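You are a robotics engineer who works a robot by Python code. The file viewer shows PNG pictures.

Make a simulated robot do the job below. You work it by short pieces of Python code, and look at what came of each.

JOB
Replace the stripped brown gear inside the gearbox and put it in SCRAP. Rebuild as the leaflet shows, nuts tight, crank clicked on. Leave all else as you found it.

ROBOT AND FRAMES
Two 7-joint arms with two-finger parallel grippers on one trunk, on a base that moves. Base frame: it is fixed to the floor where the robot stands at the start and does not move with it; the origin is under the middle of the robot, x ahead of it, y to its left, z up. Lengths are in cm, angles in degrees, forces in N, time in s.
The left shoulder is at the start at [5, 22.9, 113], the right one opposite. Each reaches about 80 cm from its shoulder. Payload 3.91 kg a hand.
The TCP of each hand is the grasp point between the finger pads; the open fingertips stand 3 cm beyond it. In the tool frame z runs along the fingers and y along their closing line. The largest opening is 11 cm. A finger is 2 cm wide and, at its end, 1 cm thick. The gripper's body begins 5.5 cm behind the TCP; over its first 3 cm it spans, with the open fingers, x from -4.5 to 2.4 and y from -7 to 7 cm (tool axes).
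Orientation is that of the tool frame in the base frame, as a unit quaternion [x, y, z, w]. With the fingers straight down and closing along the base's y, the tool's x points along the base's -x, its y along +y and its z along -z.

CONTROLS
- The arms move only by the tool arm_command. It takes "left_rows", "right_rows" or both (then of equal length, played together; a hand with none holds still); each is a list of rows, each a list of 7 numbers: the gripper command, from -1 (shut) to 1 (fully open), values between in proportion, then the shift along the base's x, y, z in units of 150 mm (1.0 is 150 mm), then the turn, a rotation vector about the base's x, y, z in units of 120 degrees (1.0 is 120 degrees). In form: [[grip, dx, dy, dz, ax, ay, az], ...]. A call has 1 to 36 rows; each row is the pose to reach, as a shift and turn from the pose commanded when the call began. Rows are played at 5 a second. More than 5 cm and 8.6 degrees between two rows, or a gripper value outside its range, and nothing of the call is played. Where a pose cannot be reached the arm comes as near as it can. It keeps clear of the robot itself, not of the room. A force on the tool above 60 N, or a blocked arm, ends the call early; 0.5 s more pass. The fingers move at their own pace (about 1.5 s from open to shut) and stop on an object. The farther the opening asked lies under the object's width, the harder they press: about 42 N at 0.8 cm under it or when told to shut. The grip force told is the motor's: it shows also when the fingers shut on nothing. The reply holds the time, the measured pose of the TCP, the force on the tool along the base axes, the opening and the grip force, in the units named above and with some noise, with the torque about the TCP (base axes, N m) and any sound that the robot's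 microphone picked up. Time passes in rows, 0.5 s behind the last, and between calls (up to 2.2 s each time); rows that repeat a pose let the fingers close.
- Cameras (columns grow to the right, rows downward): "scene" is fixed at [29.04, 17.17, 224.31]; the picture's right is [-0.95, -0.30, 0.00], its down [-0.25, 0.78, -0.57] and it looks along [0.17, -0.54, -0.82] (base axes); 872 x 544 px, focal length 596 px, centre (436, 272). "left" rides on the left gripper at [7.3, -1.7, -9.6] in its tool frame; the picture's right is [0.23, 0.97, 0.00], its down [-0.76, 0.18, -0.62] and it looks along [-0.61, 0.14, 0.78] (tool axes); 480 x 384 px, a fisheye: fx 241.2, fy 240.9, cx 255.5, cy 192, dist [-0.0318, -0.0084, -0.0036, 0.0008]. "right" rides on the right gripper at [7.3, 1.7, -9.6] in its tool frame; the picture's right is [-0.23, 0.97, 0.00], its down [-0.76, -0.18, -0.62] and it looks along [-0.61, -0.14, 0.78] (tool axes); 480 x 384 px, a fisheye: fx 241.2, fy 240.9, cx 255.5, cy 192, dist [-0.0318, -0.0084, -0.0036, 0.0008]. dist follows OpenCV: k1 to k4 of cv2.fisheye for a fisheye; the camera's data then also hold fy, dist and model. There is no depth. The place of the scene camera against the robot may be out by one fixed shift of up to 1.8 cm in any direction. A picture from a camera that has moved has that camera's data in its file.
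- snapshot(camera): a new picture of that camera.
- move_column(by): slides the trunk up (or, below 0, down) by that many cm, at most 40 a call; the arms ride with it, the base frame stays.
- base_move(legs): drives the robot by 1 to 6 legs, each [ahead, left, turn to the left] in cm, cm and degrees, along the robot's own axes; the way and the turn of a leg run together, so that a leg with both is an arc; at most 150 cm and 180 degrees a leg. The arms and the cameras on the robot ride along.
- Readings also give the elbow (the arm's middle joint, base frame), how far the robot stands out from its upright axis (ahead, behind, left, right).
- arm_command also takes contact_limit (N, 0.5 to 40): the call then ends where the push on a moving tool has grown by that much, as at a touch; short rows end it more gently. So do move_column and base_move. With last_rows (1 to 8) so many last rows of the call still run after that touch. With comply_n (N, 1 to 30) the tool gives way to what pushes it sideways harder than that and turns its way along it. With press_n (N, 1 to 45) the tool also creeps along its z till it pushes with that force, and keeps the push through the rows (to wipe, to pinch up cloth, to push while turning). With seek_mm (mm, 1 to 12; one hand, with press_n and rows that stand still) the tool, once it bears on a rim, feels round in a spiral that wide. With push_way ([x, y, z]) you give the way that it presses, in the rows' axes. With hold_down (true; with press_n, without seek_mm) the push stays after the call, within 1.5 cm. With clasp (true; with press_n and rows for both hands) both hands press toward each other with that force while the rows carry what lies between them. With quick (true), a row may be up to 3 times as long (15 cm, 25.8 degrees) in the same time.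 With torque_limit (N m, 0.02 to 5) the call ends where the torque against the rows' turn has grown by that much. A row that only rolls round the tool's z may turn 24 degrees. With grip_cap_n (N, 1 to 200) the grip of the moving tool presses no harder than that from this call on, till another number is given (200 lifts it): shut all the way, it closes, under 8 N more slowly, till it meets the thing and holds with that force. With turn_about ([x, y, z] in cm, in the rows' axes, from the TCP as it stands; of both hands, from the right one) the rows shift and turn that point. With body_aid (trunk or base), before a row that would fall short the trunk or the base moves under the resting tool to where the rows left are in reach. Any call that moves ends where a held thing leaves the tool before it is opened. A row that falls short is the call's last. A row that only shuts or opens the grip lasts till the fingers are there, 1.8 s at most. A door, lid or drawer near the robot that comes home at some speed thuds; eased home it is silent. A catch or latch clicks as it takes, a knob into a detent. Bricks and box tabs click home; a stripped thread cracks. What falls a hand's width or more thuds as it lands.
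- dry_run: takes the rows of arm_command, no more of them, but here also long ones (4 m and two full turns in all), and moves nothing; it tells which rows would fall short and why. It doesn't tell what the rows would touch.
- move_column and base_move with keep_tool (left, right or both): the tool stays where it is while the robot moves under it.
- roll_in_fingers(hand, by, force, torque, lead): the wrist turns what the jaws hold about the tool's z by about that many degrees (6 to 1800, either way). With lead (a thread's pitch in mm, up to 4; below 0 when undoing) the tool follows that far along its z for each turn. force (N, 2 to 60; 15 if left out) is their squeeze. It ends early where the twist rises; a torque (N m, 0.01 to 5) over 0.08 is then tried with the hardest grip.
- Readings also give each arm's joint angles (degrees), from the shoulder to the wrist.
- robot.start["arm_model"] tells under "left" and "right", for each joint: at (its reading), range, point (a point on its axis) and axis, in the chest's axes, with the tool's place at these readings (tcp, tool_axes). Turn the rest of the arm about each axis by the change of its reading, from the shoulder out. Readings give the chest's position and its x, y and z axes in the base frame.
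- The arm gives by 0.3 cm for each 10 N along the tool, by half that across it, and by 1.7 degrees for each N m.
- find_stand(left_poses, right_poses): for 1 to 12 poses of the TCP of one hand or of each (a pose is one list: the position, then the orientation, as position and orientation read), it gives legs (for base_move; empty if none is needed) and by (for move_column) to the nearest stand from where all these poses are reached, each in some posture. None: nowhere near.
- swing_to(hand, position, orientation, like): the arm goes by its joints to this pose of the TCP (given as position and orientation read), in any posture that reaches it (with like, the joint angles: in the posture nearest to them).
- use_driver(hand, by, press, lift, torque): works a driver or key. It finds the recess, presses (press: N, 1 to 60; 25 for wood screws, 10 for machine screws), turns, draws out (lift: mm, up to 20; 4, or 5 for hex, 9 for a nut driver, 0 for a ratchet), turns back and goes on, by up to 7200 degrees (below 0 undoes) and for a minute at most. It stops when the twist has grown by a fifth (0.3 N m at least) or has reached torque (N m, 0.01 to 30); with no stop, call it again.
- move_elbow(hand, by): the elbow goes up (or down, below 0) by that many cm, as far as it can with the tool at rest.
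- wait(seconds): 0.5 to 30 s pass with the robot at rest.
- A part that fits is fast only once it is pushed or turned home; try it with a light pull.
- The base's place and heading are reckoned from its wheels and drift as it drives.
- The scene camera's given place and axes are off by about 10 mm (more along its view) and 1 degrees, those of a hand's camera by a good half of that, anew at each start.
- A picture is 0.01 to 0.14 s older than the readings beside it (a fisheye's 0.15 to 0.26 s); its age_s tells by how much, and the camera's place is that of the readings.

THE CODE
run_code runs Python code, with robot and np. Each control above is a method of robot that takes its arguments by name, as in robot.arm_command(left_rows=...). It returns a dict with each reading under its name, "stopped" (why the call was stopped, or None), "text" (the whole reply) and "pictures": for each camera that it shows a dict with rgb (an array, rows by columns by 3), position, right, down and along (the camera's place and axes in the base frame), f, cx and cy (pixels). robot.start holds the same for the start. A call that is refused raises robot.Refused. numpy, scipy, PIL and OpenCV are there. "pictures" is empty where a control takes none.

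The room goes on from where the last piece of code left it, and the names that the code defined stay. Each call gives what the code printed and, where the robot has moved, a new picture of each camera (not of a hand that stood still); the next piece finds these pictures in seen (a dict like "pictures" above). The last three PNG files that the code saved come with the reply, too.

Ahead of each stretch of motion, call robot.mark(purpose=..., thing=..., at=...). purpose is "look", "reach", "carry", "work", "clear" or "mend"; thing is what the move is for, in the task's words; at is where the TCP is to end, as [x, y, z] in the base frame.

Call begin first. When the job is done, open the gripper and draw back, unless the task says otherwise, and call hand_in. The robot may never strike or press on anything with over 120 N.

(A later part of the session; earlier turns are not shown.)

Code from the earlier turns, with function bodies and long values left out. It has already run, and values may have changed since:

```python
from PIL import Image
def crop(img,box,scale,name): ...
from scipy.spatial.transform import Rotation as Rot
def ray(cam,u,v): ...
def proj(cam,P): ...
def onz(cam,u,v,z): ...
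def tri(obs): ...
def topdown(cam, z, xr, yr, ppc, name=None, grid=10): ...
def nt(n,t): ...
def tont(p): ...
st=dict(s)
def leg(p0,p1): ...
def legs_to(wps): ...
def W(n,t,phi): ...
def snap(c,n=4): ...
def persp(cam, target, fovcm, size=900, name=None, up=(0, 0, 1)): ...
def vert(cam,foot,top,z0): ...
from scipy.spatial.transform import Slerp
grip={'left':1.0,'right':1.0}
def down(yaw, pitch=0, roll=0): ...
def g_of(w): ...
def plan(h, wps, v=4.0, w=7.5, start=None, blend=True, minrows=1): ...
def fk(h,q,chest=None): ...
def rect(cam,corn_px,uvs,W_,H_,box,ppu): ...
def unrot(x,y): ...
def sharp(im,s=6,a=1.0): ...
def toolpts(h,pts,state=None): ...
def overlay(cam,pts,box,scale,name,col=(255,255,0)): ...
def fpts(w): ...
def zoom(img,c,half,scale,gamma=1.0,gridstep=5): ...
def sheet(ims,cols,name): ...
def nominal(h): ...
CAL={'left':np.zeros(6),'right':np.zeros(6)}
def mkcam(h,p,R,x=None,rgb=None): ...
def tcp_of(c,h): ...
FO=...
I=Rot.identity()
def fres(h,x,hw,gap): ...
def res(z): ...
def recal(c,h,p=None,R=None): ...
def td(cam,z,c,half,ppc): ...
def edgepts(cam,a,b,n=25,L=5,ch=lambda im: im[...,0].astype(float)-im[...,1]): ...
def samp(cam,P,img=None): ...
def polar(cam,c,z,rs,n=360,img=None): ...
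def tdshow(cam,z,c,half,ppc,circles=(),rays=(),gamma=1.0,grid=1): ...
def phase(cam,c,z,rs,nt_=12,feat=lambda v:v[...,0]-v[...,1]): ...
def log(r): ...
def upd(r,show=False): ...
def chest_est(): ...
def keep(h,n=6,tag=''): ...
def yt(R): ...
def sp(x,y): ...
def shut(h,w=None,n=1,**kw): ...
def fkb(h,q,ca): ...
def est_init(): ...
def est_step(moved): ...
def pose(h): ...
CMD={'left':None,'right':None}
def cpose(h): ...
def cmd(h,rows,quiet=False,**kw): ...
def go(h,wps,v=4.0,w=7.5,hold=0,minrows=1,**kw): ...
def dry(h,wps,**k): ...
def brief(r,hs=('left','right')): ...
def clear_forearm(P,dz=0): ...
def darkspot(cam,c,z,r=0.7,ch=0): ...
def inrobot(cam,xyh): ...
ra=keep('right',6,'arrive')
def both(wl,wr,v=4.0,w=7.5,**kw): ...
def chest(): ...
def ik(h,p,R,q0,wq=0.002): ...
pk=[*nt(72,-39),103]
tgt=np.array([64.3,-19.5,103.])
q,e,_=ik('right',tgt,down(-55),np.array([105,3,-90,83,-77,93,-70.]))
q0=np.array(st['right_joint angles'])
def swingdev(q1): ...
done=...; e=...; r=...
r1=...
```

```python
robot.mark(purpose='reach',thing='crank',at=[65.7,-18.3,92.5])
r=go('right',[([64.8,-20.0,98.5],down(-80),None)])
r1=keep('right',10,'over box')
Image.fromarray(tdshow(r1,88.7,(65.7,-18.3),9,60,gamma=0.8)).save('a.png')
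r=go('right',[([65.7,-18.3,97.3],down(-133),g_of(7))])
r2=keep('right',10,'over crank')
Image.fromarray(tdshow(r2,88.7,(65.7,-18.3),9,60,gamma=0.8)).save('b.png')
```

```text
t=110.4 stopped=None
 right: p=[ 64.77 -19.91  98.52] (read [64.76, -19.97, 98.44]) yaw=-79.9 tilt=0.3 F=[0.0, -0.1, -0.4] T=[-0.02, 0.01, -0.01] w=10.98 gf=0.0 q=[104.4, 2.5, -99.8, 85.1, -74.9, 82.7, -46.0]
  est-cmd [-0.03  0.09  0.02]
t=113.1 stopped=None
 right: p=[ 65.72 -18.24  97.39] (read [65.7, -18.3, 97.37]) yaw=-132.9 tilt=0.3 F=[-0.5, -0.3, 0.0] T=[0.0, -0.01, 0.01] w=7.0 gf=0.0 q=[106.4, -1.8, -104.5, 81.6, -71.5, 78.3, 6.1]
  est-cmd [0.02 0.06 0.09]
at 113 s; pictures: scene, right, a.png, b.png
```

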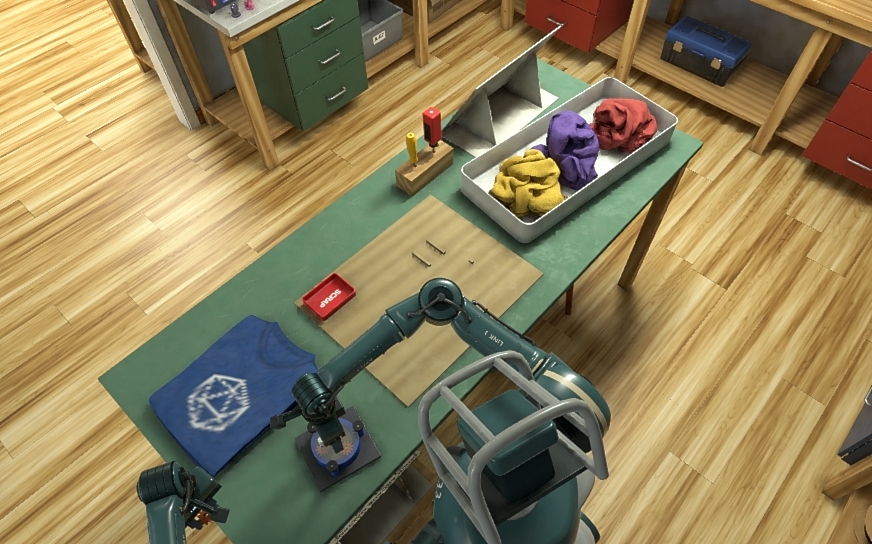

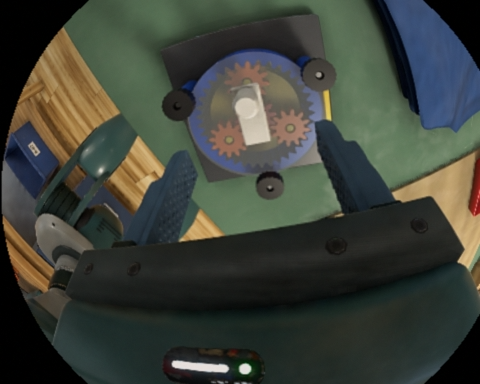

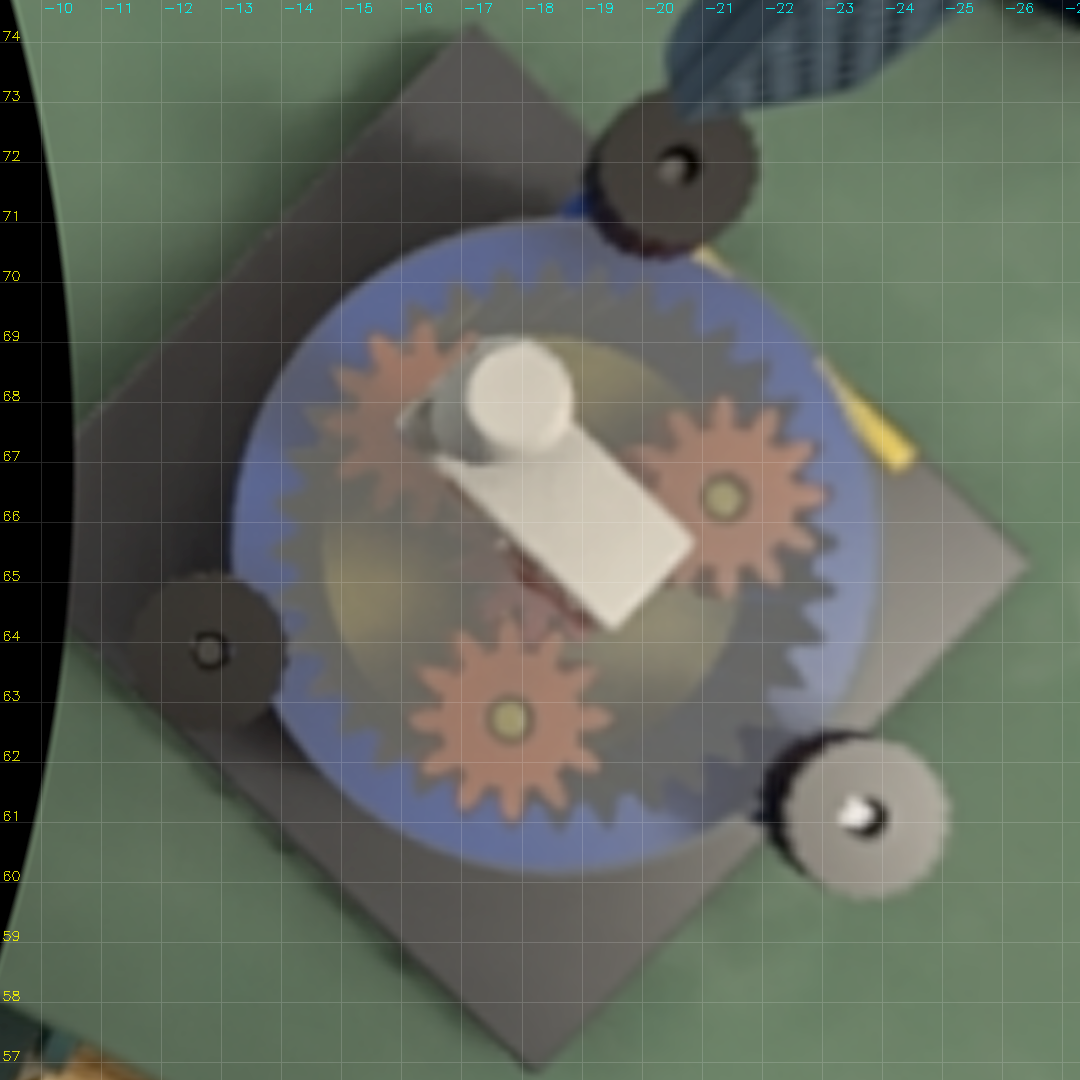

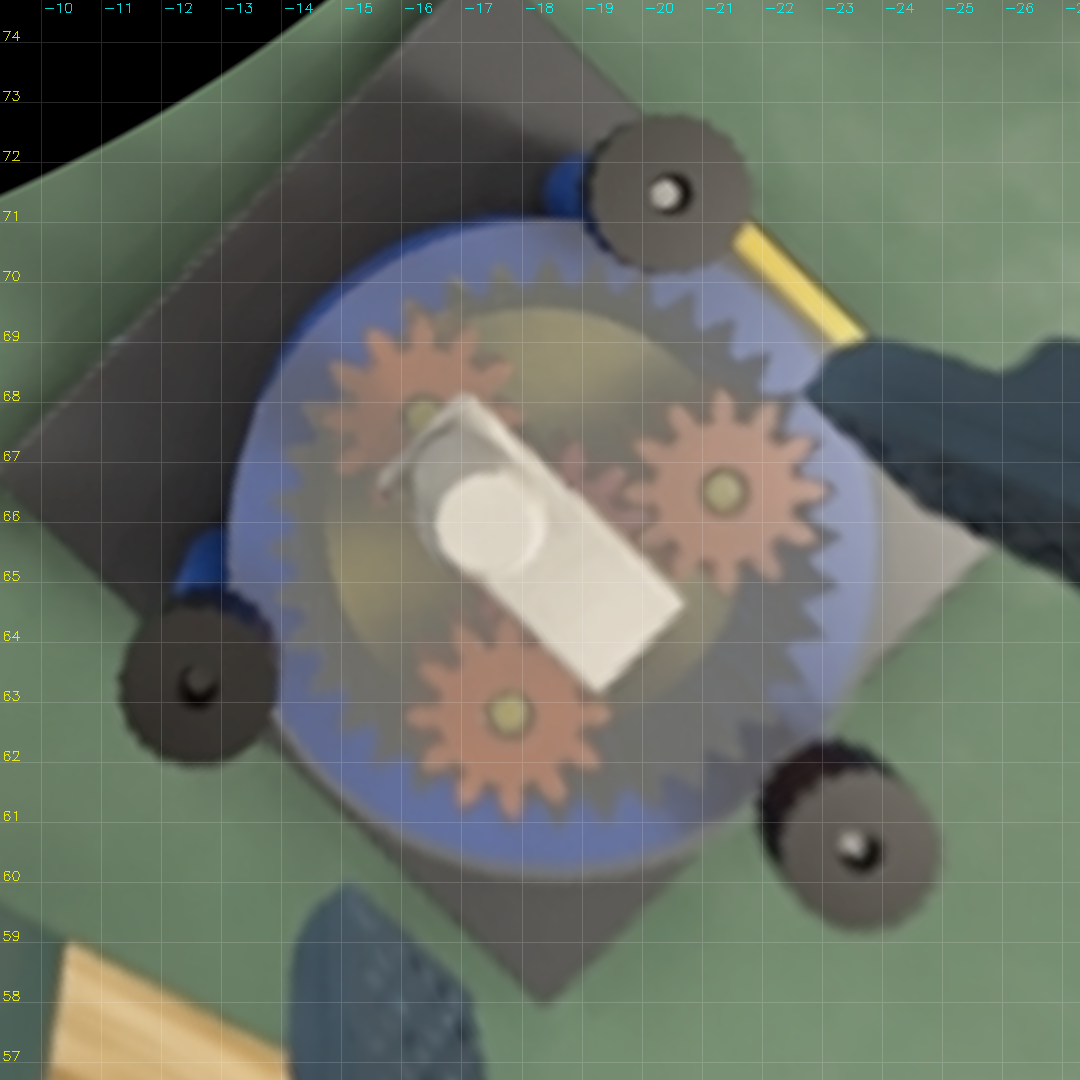

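```python
def tdpx(cam,z,c,half,ppc,col,row): return proj(cam,[c[0]+half-(row+.5)/ppc,c[1]+half-(col+.5)/ppc,z])
PK={'pinB':((725,498),(724,491)),'pinC':((511,719),(510,713)),'N1':((678,165),(671,193)),'N2':((867,818),(860,852)),'N3':((209,650),(198,687)),
'crk1':((696,541),(685,604)),'crk2':((613,630),(598,693)),'crk3':((397,420),(377,484)),'knob':((520,397),(491,524)),'pl1':((1030,565),(992,545)),'pl2':((537,1075),(545,1008)),
'stud1':((672,170),(665,193)),'stud2':((856,813),(852,845))}
OBS={}
for k,(a,b) in PK.items():
    OBS[k]=[(r1,*tdpx(r1,88.7,(65.7,-18.3),9,60,*a)),(r2,*tdpx(r2,88.7,(65.7,-18.3),9,60,*b))]
    print(k,*tri(OBS[k]))
sheet([zoom(r2['rgb'],(186,166),25,10),zoom(r2['rgb'],(323,136),25,10)],2,'a.png')
persp(ra,[65.6,-18.5,88],16,1000,'b.png');
```

```text
pinB [ 66.412 -21.52   88.359] [[0.0, -0.2], [0.1, 0.2]]
pinC [ 62.675 -17.873  88.429] [[0.0, -0.2], [0.1, 0.1]]
N1 [ 71.464 -20.055  90.094] [[0.0, -0.2], [0.1, 0.1]]
N2 [ 61.406 -22.898  90.231] [[0.0, -0.2], [0.1, 0.1]]
N3 [ 63.994 -12.813  90.382] [[0.0, -0.2], [0.1, 0.1]]
crk1 [ 65.631 -19.82   91.401] [[0.0, -0.0], [0.0, 0.0]]
crk2 [ 64.361 -18.609  91.398] [[0.0, -0.3], [0.2, 0.2]]
crk3 [ 67.356 -15.483  91.529] [[0.1, -0.5], [0.4, 0.4]]
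knob [ 67.395 -16.753  93.523] [[0.1, -0.3], [0.2, 0.2]]
pl1 [ 65.328 -26.511  88.153] [[0.4, -2.9], [1.7, 2.5]]
pl2 [ 55.146 -19.187  85.038] [[0.0, -0.4], [0.2, 0.2]]
stud1 [ 71.464 -20.042  89.868] [[0.0, -0.2], [0.2, 0.2]]
stud2 [ 61.453 -22.81   90.118] [[-0.0, 0.0], [-0.0, -0.0]]
at 113 s; pictures: a.png, b.png
```

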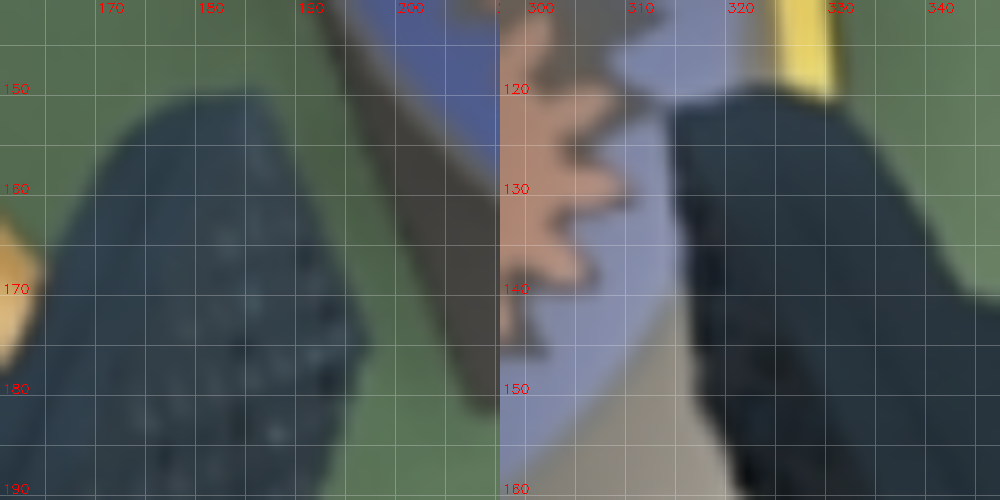

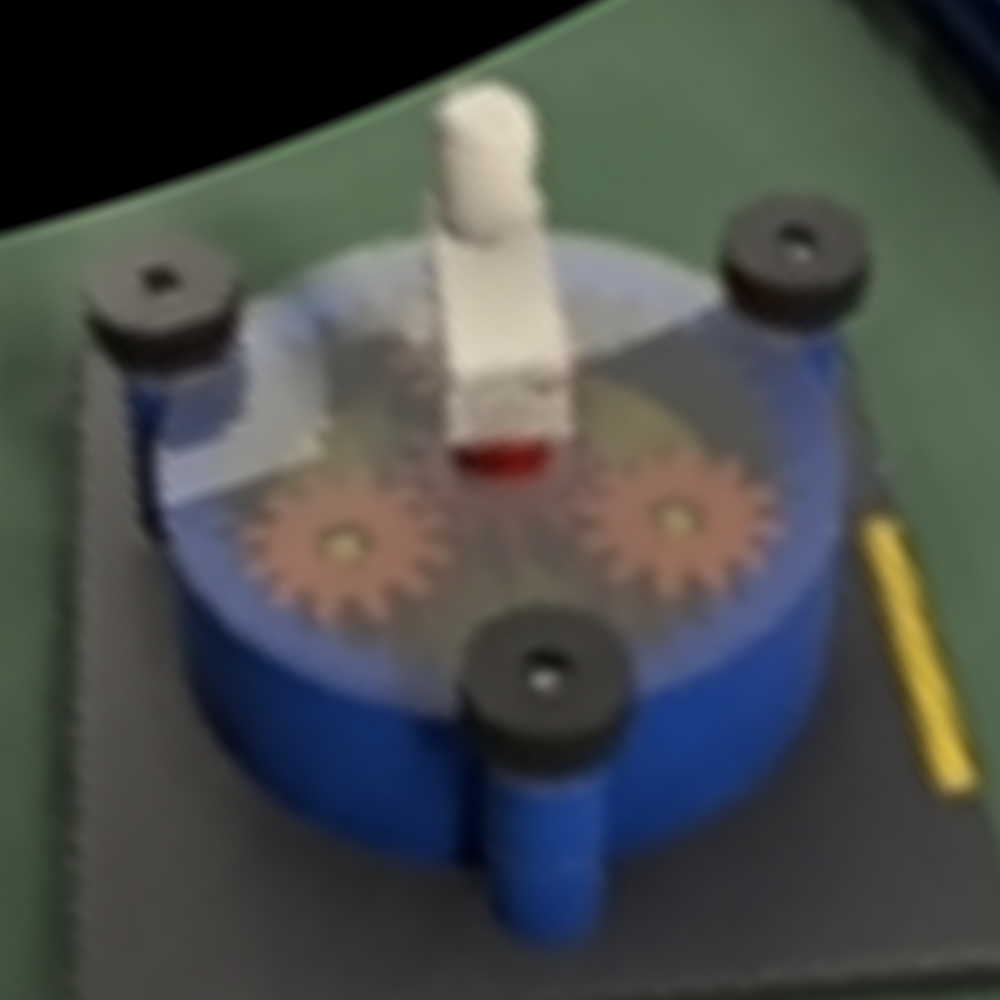

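```python
FO['right']+=[(7.0,-1,1,186,149),(7.0,-1,-1,197.7,174.5),(7.0,1,1,313.8,121.3),(7.0,1,-1,317,150.5)]
print(fres('right',CAL['right'],0.982,0.064))
C=np.array([65.62,-18.58])
robot.mark(purpose='reach',thing='crank',at=[*C,93.1])
r=go('right',[([*C,95],down(-134),g_of(4.2)),([C[0]-0.02,C[1]-0.05,93.0],None,g_of(3.2))],v=2)
k1=keep('right',6,'crank pre')
r=shut('right',None,2)
k2=keep('right',6,'crank gripped')
Image.fromarray(np.hstack([zoom(k1['rgb'],(255,150),60,6),zoom(k2['rgb'],(255,150),60,6)])).save('a.png')
```

```text
[-0.203 -0.177  0.262  0.185  0.284  0.147 -0.358 -0.144  3.885 -1.205  3.343 -0.428 -3.622  0.601 -2.982  1.167]
t=114.8 stopped=None
 right: p=[ 65.57 -18.63  93.06] (read [65.63, -18.57, 93.0]) yaw=-134.1 tilt=0.3 F=[-0.5, 0.0, -0.2] T=[0.01, 0.0, 0.01] w=3.23 gf=0.1 q=[102.5, -1.9, -107.8, 82.3, -74.8, 74.4, 8.0]
  est-cmd [-0.03 -0.    0.06]
t=115.6 stopped=None
 right: p=[ 65.57 -18.63  93.06] (read [65.63, -18.56, 93.0]) yaw=-134.1 tilt=0.3 F=[-0.7, 0.4, 0.6] T=[0.0, 0.0, -0.01] w=1.75 gf=41.8 q=[102.5, -1.9, -107.8, 82.3, -74.8, 74.4, 8.0]
  * right_mean force: [0.15, 0.12, 0.19]
  est-cmd [-0.03 -0.    0.06]
at 116 s; pictures: scene, right, a.png
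```

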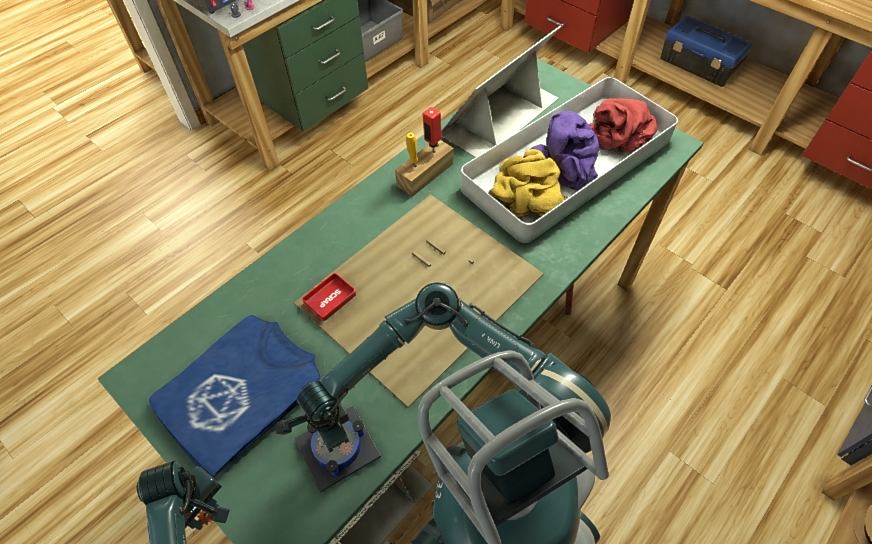

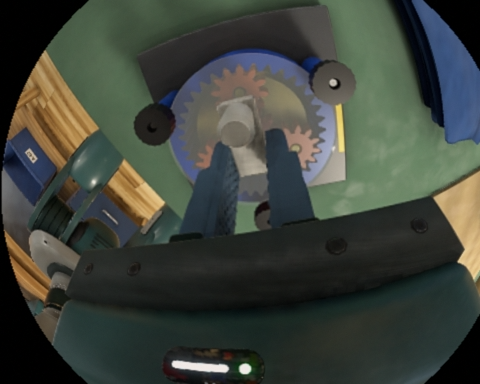

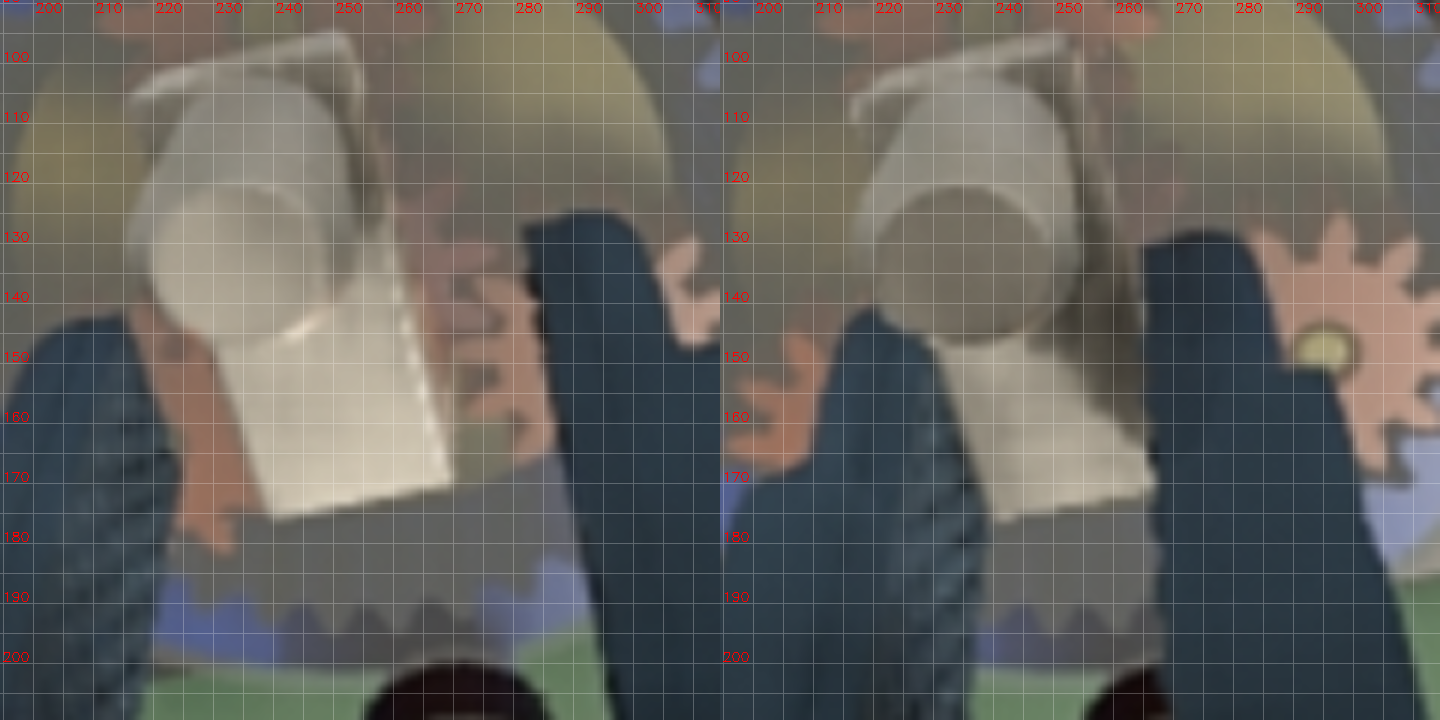

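```python
cz_=mkcam('right',[0,0,0],I)
for w in (1.75,3.23,7.0,7.5,10.98): print(w,proj(cz_,[0.982,-(w/2+.064),3]),proj(cz_,[0.982,(w/2+.064),3]))
print(r2['raw']['age_s'],k1['raw']['age_s'])
CRANK=dict(p=pose('right')[0],R=pose('right')[1])
robot.mark(purpose='work',thing='crank',at=[*C,95])
p,R=cpose('right')
r=go('right',[(p+[0,0,0.9],None,None)],v=0.2,contact_limit=25)
k3=keep('right',4,'crank pulled')
Image.fromarray(np.hstack([tdshow(k2,85,C,11,30,grid=2),tdshow(k3,85,C,11,30,grid=2)])).save('a.png')
```

```text
1.75 [231.828 137.472] [264.198 130.458]
3.23 [219.523 140.354] [277.199 127.87 ]
7.0 [189.885 147.795] [310.178 121.901]
7.5 [186.165 148.78 ] [314.483 121.185]
10.98 [161.797 155.523] [343.584 116.747]
0.198 0.197
t=117.2 stopped=None
 right: p=[ 65.61 -18.62  93.99] (read [65.66, -18.68, 93.94]) yaw=-134.1 tilt=0.3 F=[0.2, 0.5, -0.8] T=[-0.02, 0.05, 0.01] w=1.75 gf=42.2 q=[104.0, -2.0, -107.9, 82.2, -73.2, 74.6, 7.5]
  * heard: pop
  est-cmd [0.01 0.01 0.09]
at 117 s; pictures: scene, right, a.png
```

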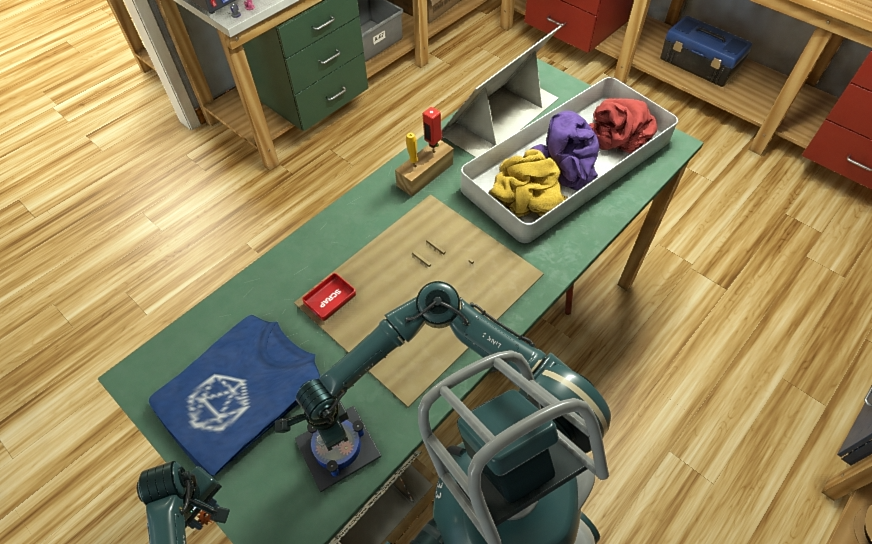

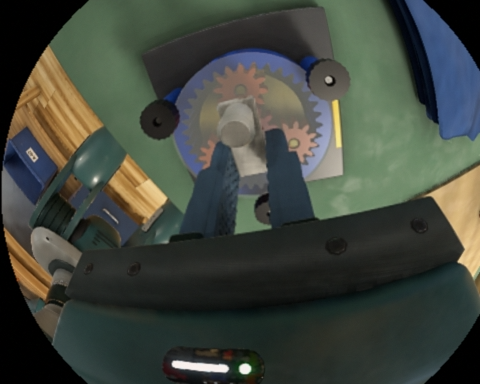

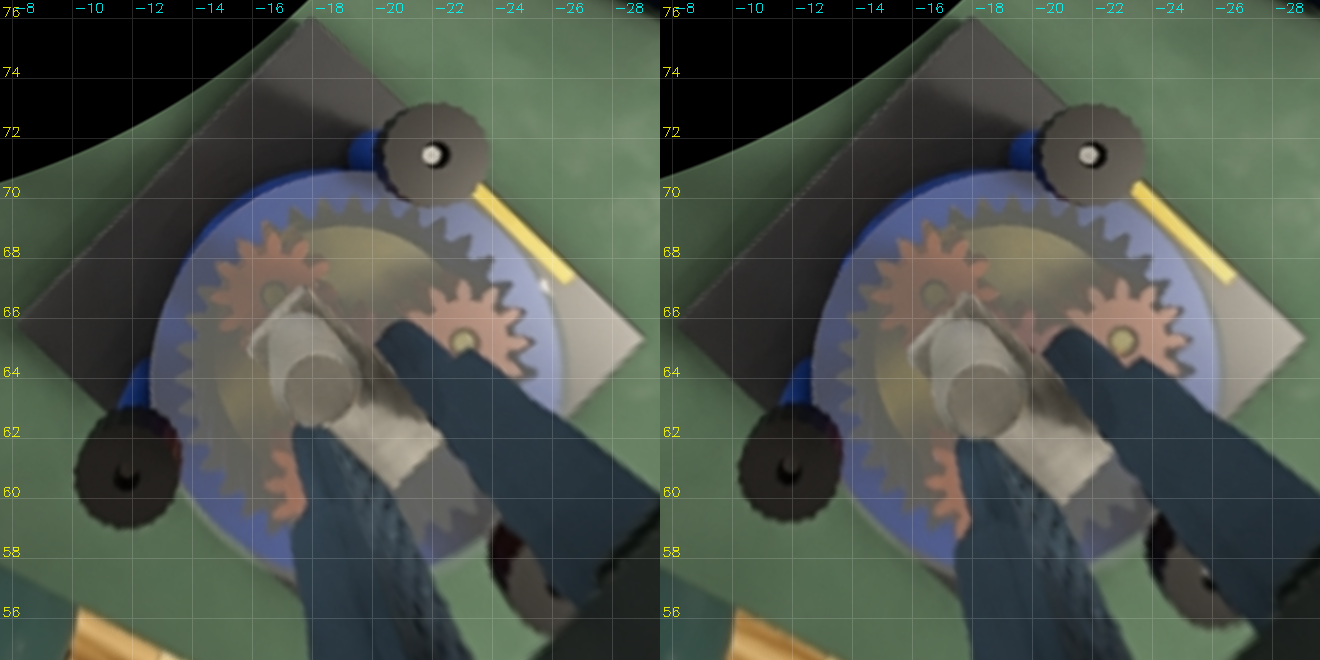

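```python
FO['right']=FO['right'][:4]
def plan(h,wps,v=4.0,w=7.5,start=None,minrows=1):
    p0,R0=cpose(h) if start is None else start
    pts=[(p0,R0,grip[h])]
    for p,R,g in wps:
        pts.append((np.array(p,float) if p is not None else pts[-1][0],R if R is not None else pts[-1][1],g if g is not None else pts[-1][2]))
    cost=[0]
    for a,b in zip(pts[:-1],pts[1:]):
        cost.append(cost[-1]+max(np.linalg.norm(b[0]-a[0])/v,np.degrees((b[1]*a[1].inv()).magnitude())/w,1e-3))
    cost=np.array(cost); Tt=cost[-1]
    n=max(minrows,int(np.ceil(Tt+(1.5 if Tt>2 else 0)-1e-6)),1)
    wts=np.ones(n)
    if n>=4: wts[0]=0.55; wts[-1]=0.3; wts[-2]=0.7
    ss=np.cumsum(wts)/wts.sum()*Tt
    sl=Slerp(cost,Rot.concatenate([q[1] for q in pts])); rows=[]; prev=0
    for x in ss:
        x=min(x,Tt)
        p=np.array([np.interp(x,cost,[q[0][i] for q in pts]) for i in range(3)])
        g=pts[min(int(np.searchsorted(cost,prev+1e-9,'right')),len(pts)-1)][2] if x<Tt-1e-9 else pts[-1][2]; prev=x
        rv=(sl(x)*R0.inv()).as_rotvec()
        rows.append([float(g),*((p-p0)/15).tolist(),*(np.degrees(rv)/120).tolist()])
    return rows
def safe_go(h,wps,v=4.0,w=7.5,hold=1,**kw):
    d=robot.dry_run(**{h+'_rows':plan(h,wps,v,w)})
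    assert 'every row' in d['text'],d['text']
    return go(h,wps,v,w,hold=hold,**kw)
PEG=np.array([47.6,-79.2])
robot.mark(purpose='carry',thing='crank',at=[*PEG,88])
p,R=cpose('right')
dry('right',[(p+[0,0,4],None,None),([*(PEG+[-5.5,1.5]),94],None,None),([*PEG,88],None,None)])
r=safe_go('right',[(p+[0,0,3.5],None,None),([57,-40,99],None,None),([*(PEG+[-5.5,1.5]),93],None,None)],v=4.3)
k4=keep('right',8,'near peg')
Image.fromarray(tdshow(k4,84.67,PEG+[3,2],12,42,grid=2)).save('a.png')
```

```text
every row is in reach
t=121.4 stopped=None
 right: p=[ 42.04 -77.79  93.06] (read [42.17, -77.82, 93.08]) yaw=-134.0 tilt=0.1 F=[-0.9, 0.1, 0.5] T=[0.03, 0.0, 0.03] w=1.75 gf=42.0 q=[107.6, 68.2, -119.1, 66.3, -79.0, 81.0, -76.6]
  est-cmd [-0.06 -0.09  0.06]
at 121 s; pictures: scene, right, a.png
```

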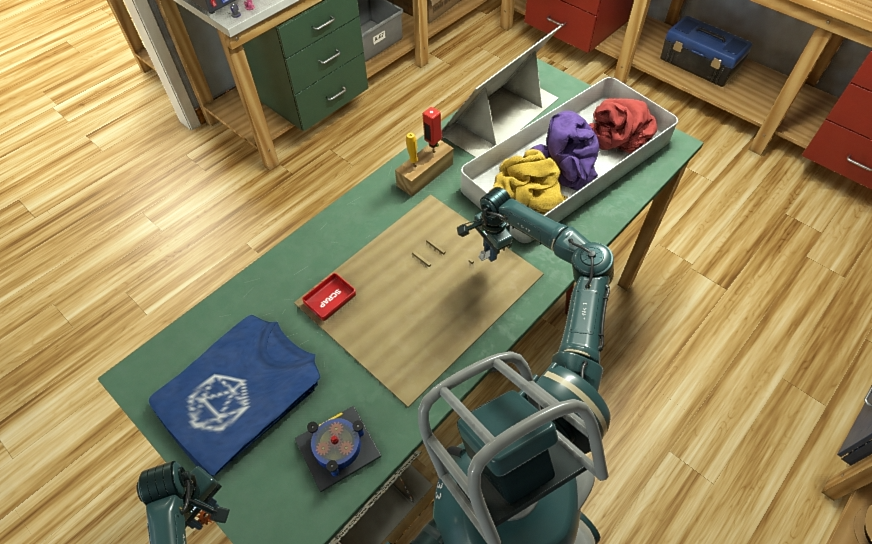

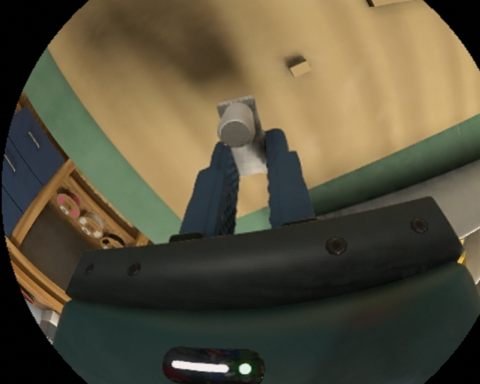

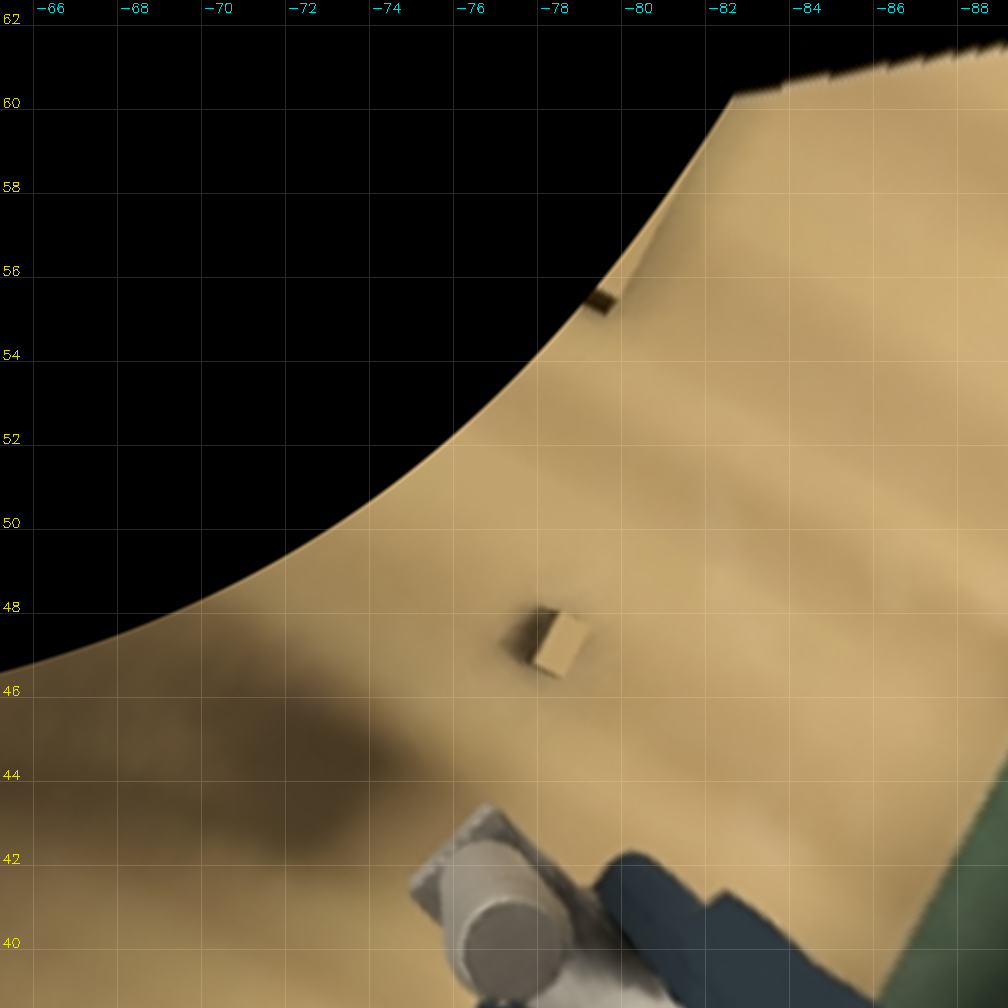

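```python
blk=onz(k4,*tdpx(k4,84.67,PEG+[3,2],12,42,561,644),85.75); print(blk)
hub=blk[:2]-2.65*np.array([np.cos(np.radians(62)),np.sin(np.radians(62))]); print(hub)
robot.mark(purpose='carry',thing='crank',at=[*hub,87.9])
r=safe_go('right',[([*hub,90.5],down(-118),None),([*hub,88.8],None,None)],v=2,hold=0)
k5=keep('right',4,'crank over rest')
r=go('right',[([*hub,87.4],None,None)],v=0.15,contact_limit=3)
k6=keep('right',4,'crank down')
Image.fromarray(np.hstack([zoom(k5['rgb'],(245,130),60,6),zoom(k6['rgb'],(245,130),60,6)])).save('a.png')
```

```text
[ 47.286 -78.312  85.75 ]
[ 46.042 -80.652]
t=123.0 stopped=None
 right: p=[ 46.08 -80.66  88.86] (read [46.07, -80.74, 88.94]) yaw=-118.0 tilt=0.2 F=[0.1, 0.1, -1.0] T=[-0.02, -0.01, 0.0] w=1.75 gf=42.2 q=[95.0, 55.5, -115.9, 44.9, -72.4, 76.8, -101.5]
  est-cmd [ 0.04 -0.    0.06]
t=125.7 stopped=stopped in row 11 (right hand): the force on the tool changed by as much as was asked; the commanded pose now lies on the row's line, as far along as the tool got
 right: p=[ 46.19 -80.63  87.67] (read [46.03, -80.66, 87.64]) yaw=-117.9 tilt=0.2 F=[0.4, -0.3, 0.0] T=[-0.01, -0.01, 0.01] w=1.75 gf=42.0 q=[93.2, 55.0, -115.5, 44.1, -72.0, 75.5, -101.9]
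at 126 s; pictures: scene, right, a.png
```

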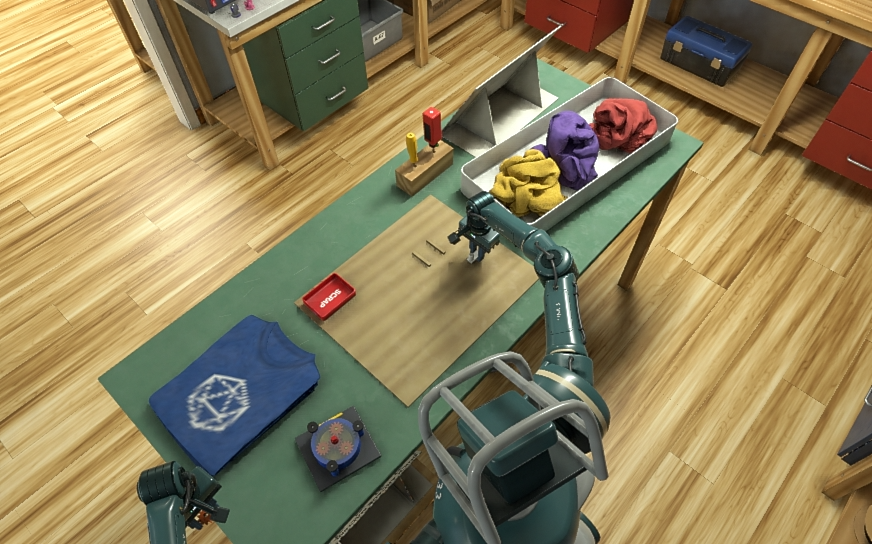

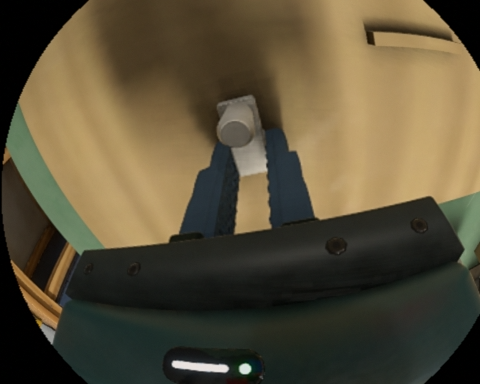

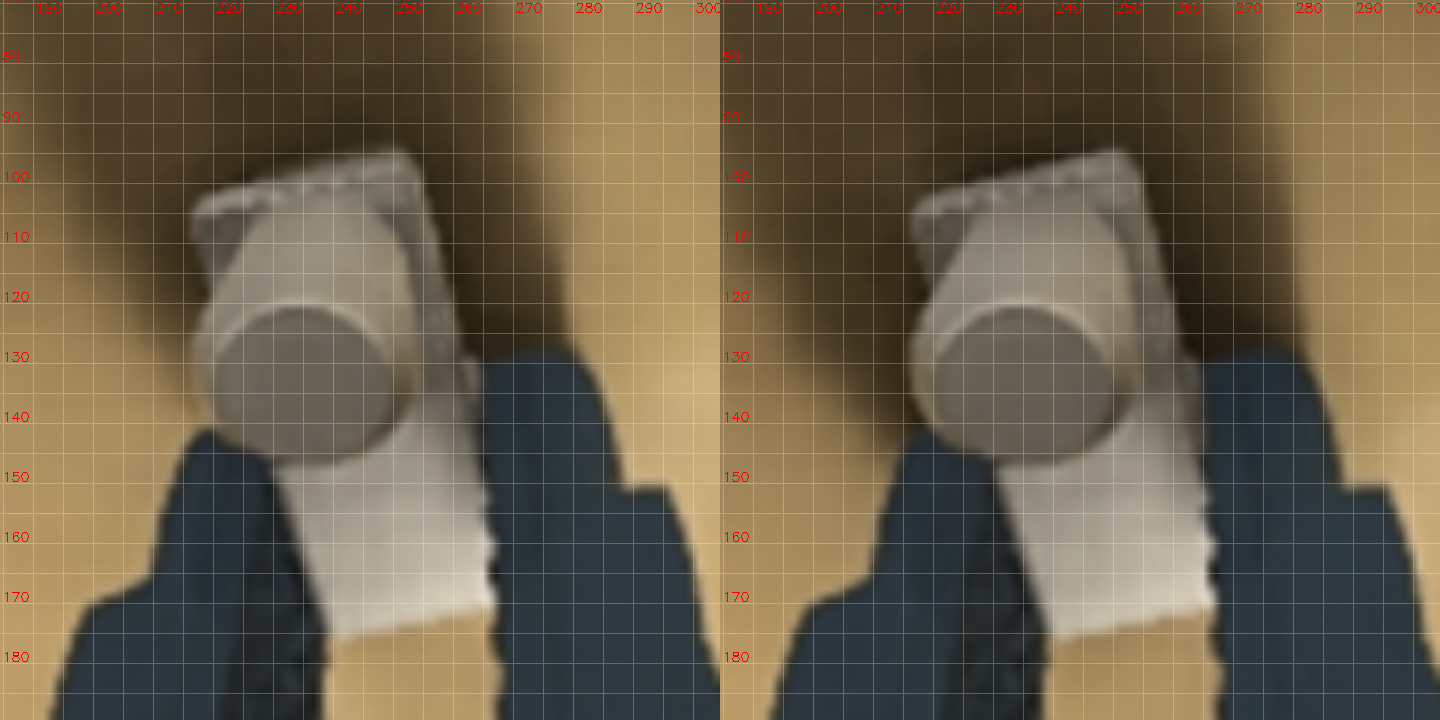

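```python
CRANK['rest']=np.array([46.08,-80.66,87.67]); CRANK['restyaw']=-118
NUT={1:np.array([71.46,-20.05]),2:np.array([61.41,-22.90]),3:np.array([63.99,-12.81])}
robot.mark(purpose='clear',thing='crank',at=[46.08,-80.66,93])
r=shut('right',3.8,2,quiet=True)
k7=keep('right',4,'crank released')
robot.mark(purpose='reach',thing='nut',at=[*NUT[2],92.25])
p,R=cpose('right')
r=safe_go('right',[(p+[0,0,6],None,None),([56,-40,98],down(-140),g_of(4.4)),([*NUT[2],96.5],down(-150),None),([*NUT[2],95],None,None)],v=4.3)
k8=keep('right',8,'over N2')
Image.fromarray(np.hstack([zoom(k6['rgb'],(245,130),60,5,gridstep=10),zoom(k7['rgb'],(245,130),60,5,gridstep=10)])).save('a.png')
Image.fromarray(tdshow(k8,90.2,C+[-0.5,-1],8,62,[(NUT[i],1.3) for i in NUT]+[(C,0.4)],gamma=0.75)).save('b.png')
```

```text
t=130.7 stopped=None
 right: p=[ 61.3  -22.88  95.05] (read [61.36, -23.02, 94.92]) yaw=-150.2 tilt=0.3 F=[-0.6, -0.6, -0.5] T=[-0.02, 0.02, -0.03] w=4.35 gf=0.0 q=[108.1, 9.2, -108.4, 96.8, -73.1, 73.1, 26.1]
  est-cmd [-0.11  0.02  0.05]
at 131 s; pictures: scene, right, a.png, b.png
```

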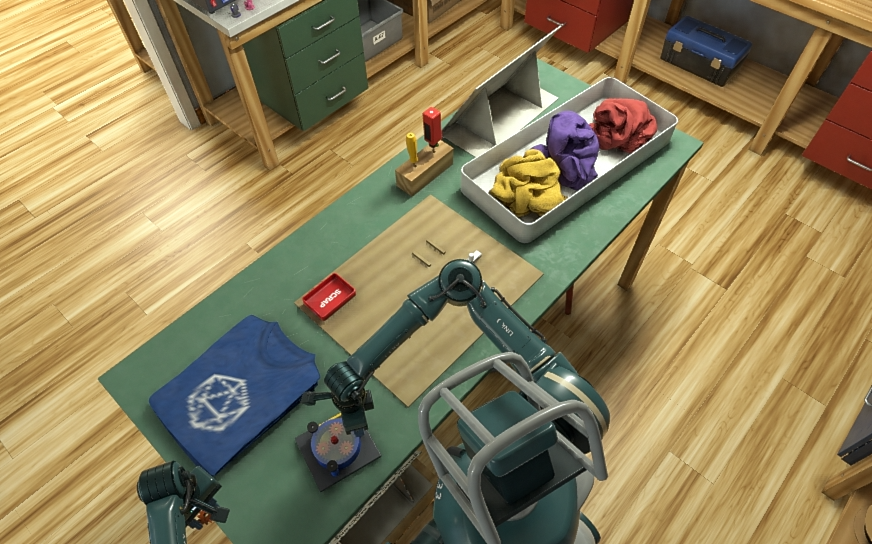

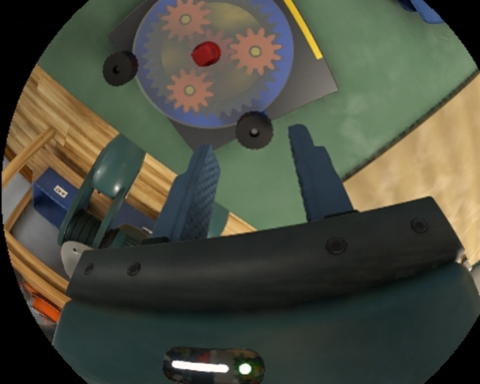

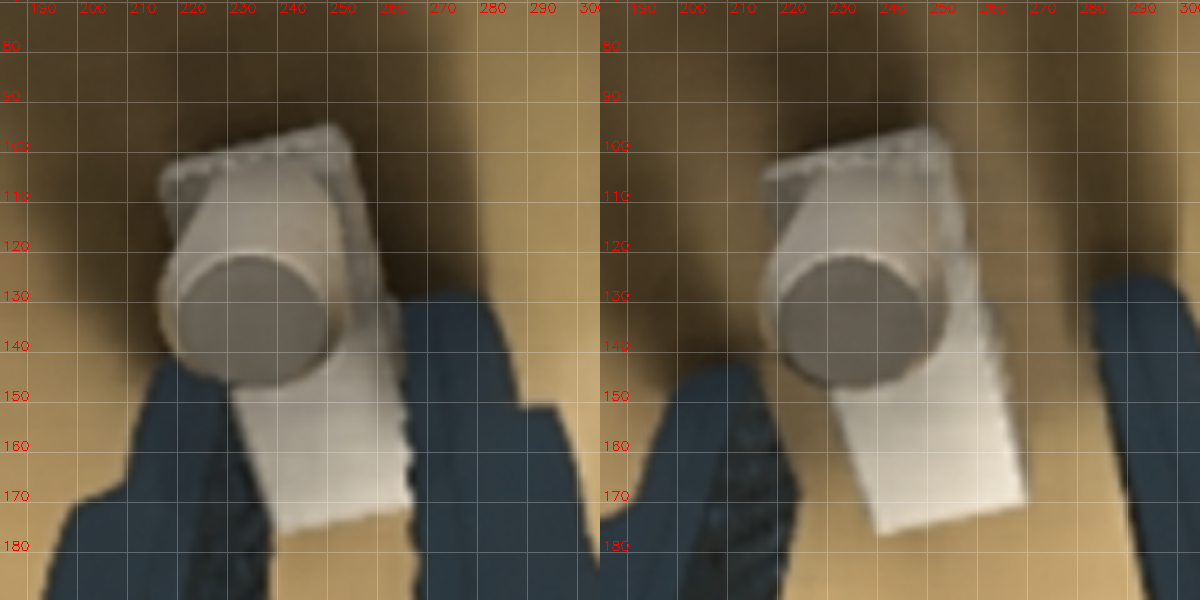

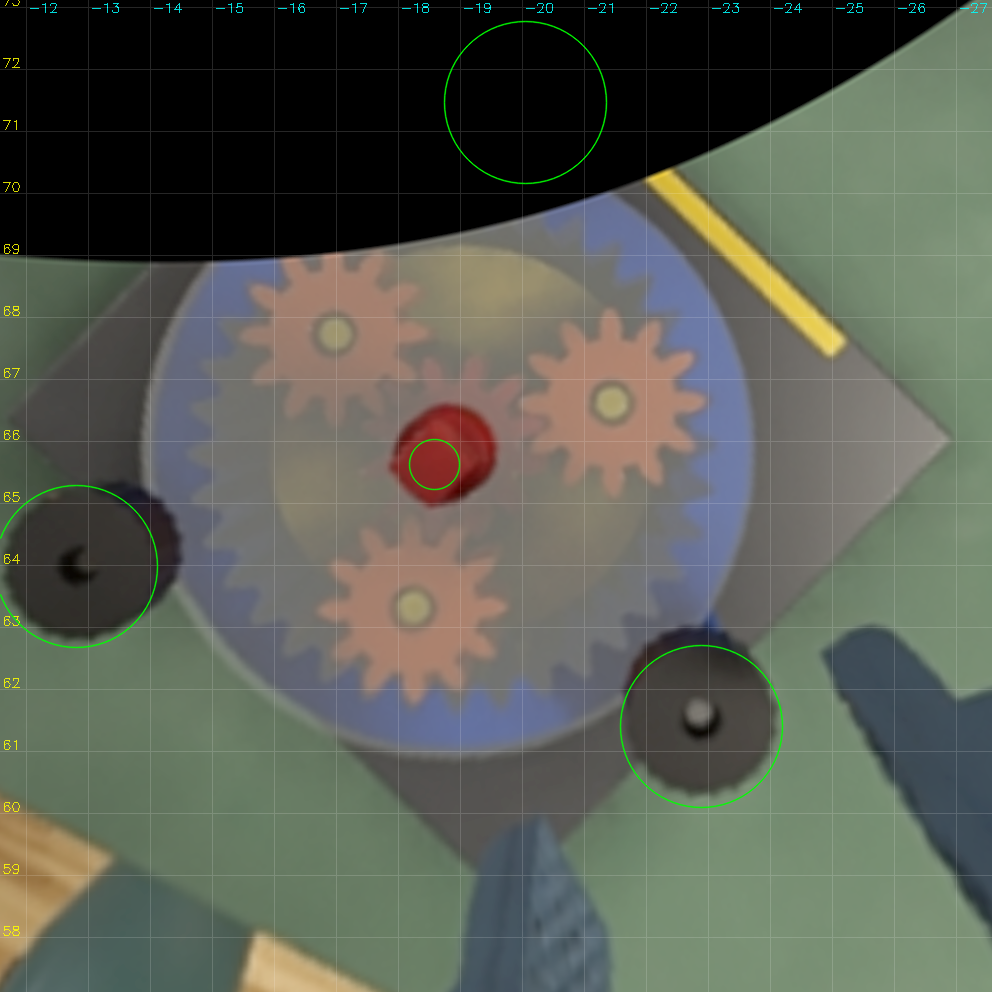

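```python
def roll(h,**kw):
    r=robot.roll_in_fingers(hand=h,**kw); upd(r); est_step(h); CMD[h]=None; grip[h]=g_of(r[h+'_width']); brief(r,(h,)); return r
NUT[2]=np.array([61.45,-22.89])
robot.mark(purpose='reach',thing='nut',at=[*NUT[2],92.2])
r=go('right',[([NUT[2][0]+0.05,NUT[2][1],92.15],None,g_of(3.6))],v=1.5,hold=1)
n0=keep('right',8,'N2 pre')
robot.mark(purpose='work',thing='nut',at=[*NUT[2],92.5])
r=roll('right',by=-720,force=25,torque=1.0,lead=-1.5)
n1=keep('right',8,'N2 after 720')
Image.fromarray(np.hstack([tdshow(n0,90.1,NUT[2],3,110,[(NUT[2],1.25)],gamma=0.6),tdshow(n1,90.1,NUT[2],3,110,[(NUT[2],1.25)],gamma=0.6)])).save('a.png')
```

```text
t=131.5 stopped=None
 right: p=[ 61.39 -22.89  92.21] (read [61.45, -22.81, 92.16]) yaw=-150.1 tilt=0.3 F=[-0.2, 0.5, -0.1] T=[-0.01, 0.01, 0.03] w=3.57 gf=0.1 q=[105.3, 8.4, -110.5, 96.4, -75.9, 70.7, 26.7]
  est-cmd [-0.11 -0.    0.06]
t=181.1 stopped=None
 right: p=[ 61.41 -22.92  92.41] (read [61.42, -22.9, 92.37]) yaw=29.6 tilt=0.4 F=[0.1, -0.7, 0.5] T=[0.04, 0.0, -0.02] w=3.74 gf=0.1 q=[90.3, 11.4, -93.4, 96.4, -90.2, 87.0, -150.8]
  * right_mean force: [-0.08, 0.13, 0.06]
  * fingers rolled: -720.0
  * strokes: 5
at 181 s; pictures: scene, right, a.png
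```

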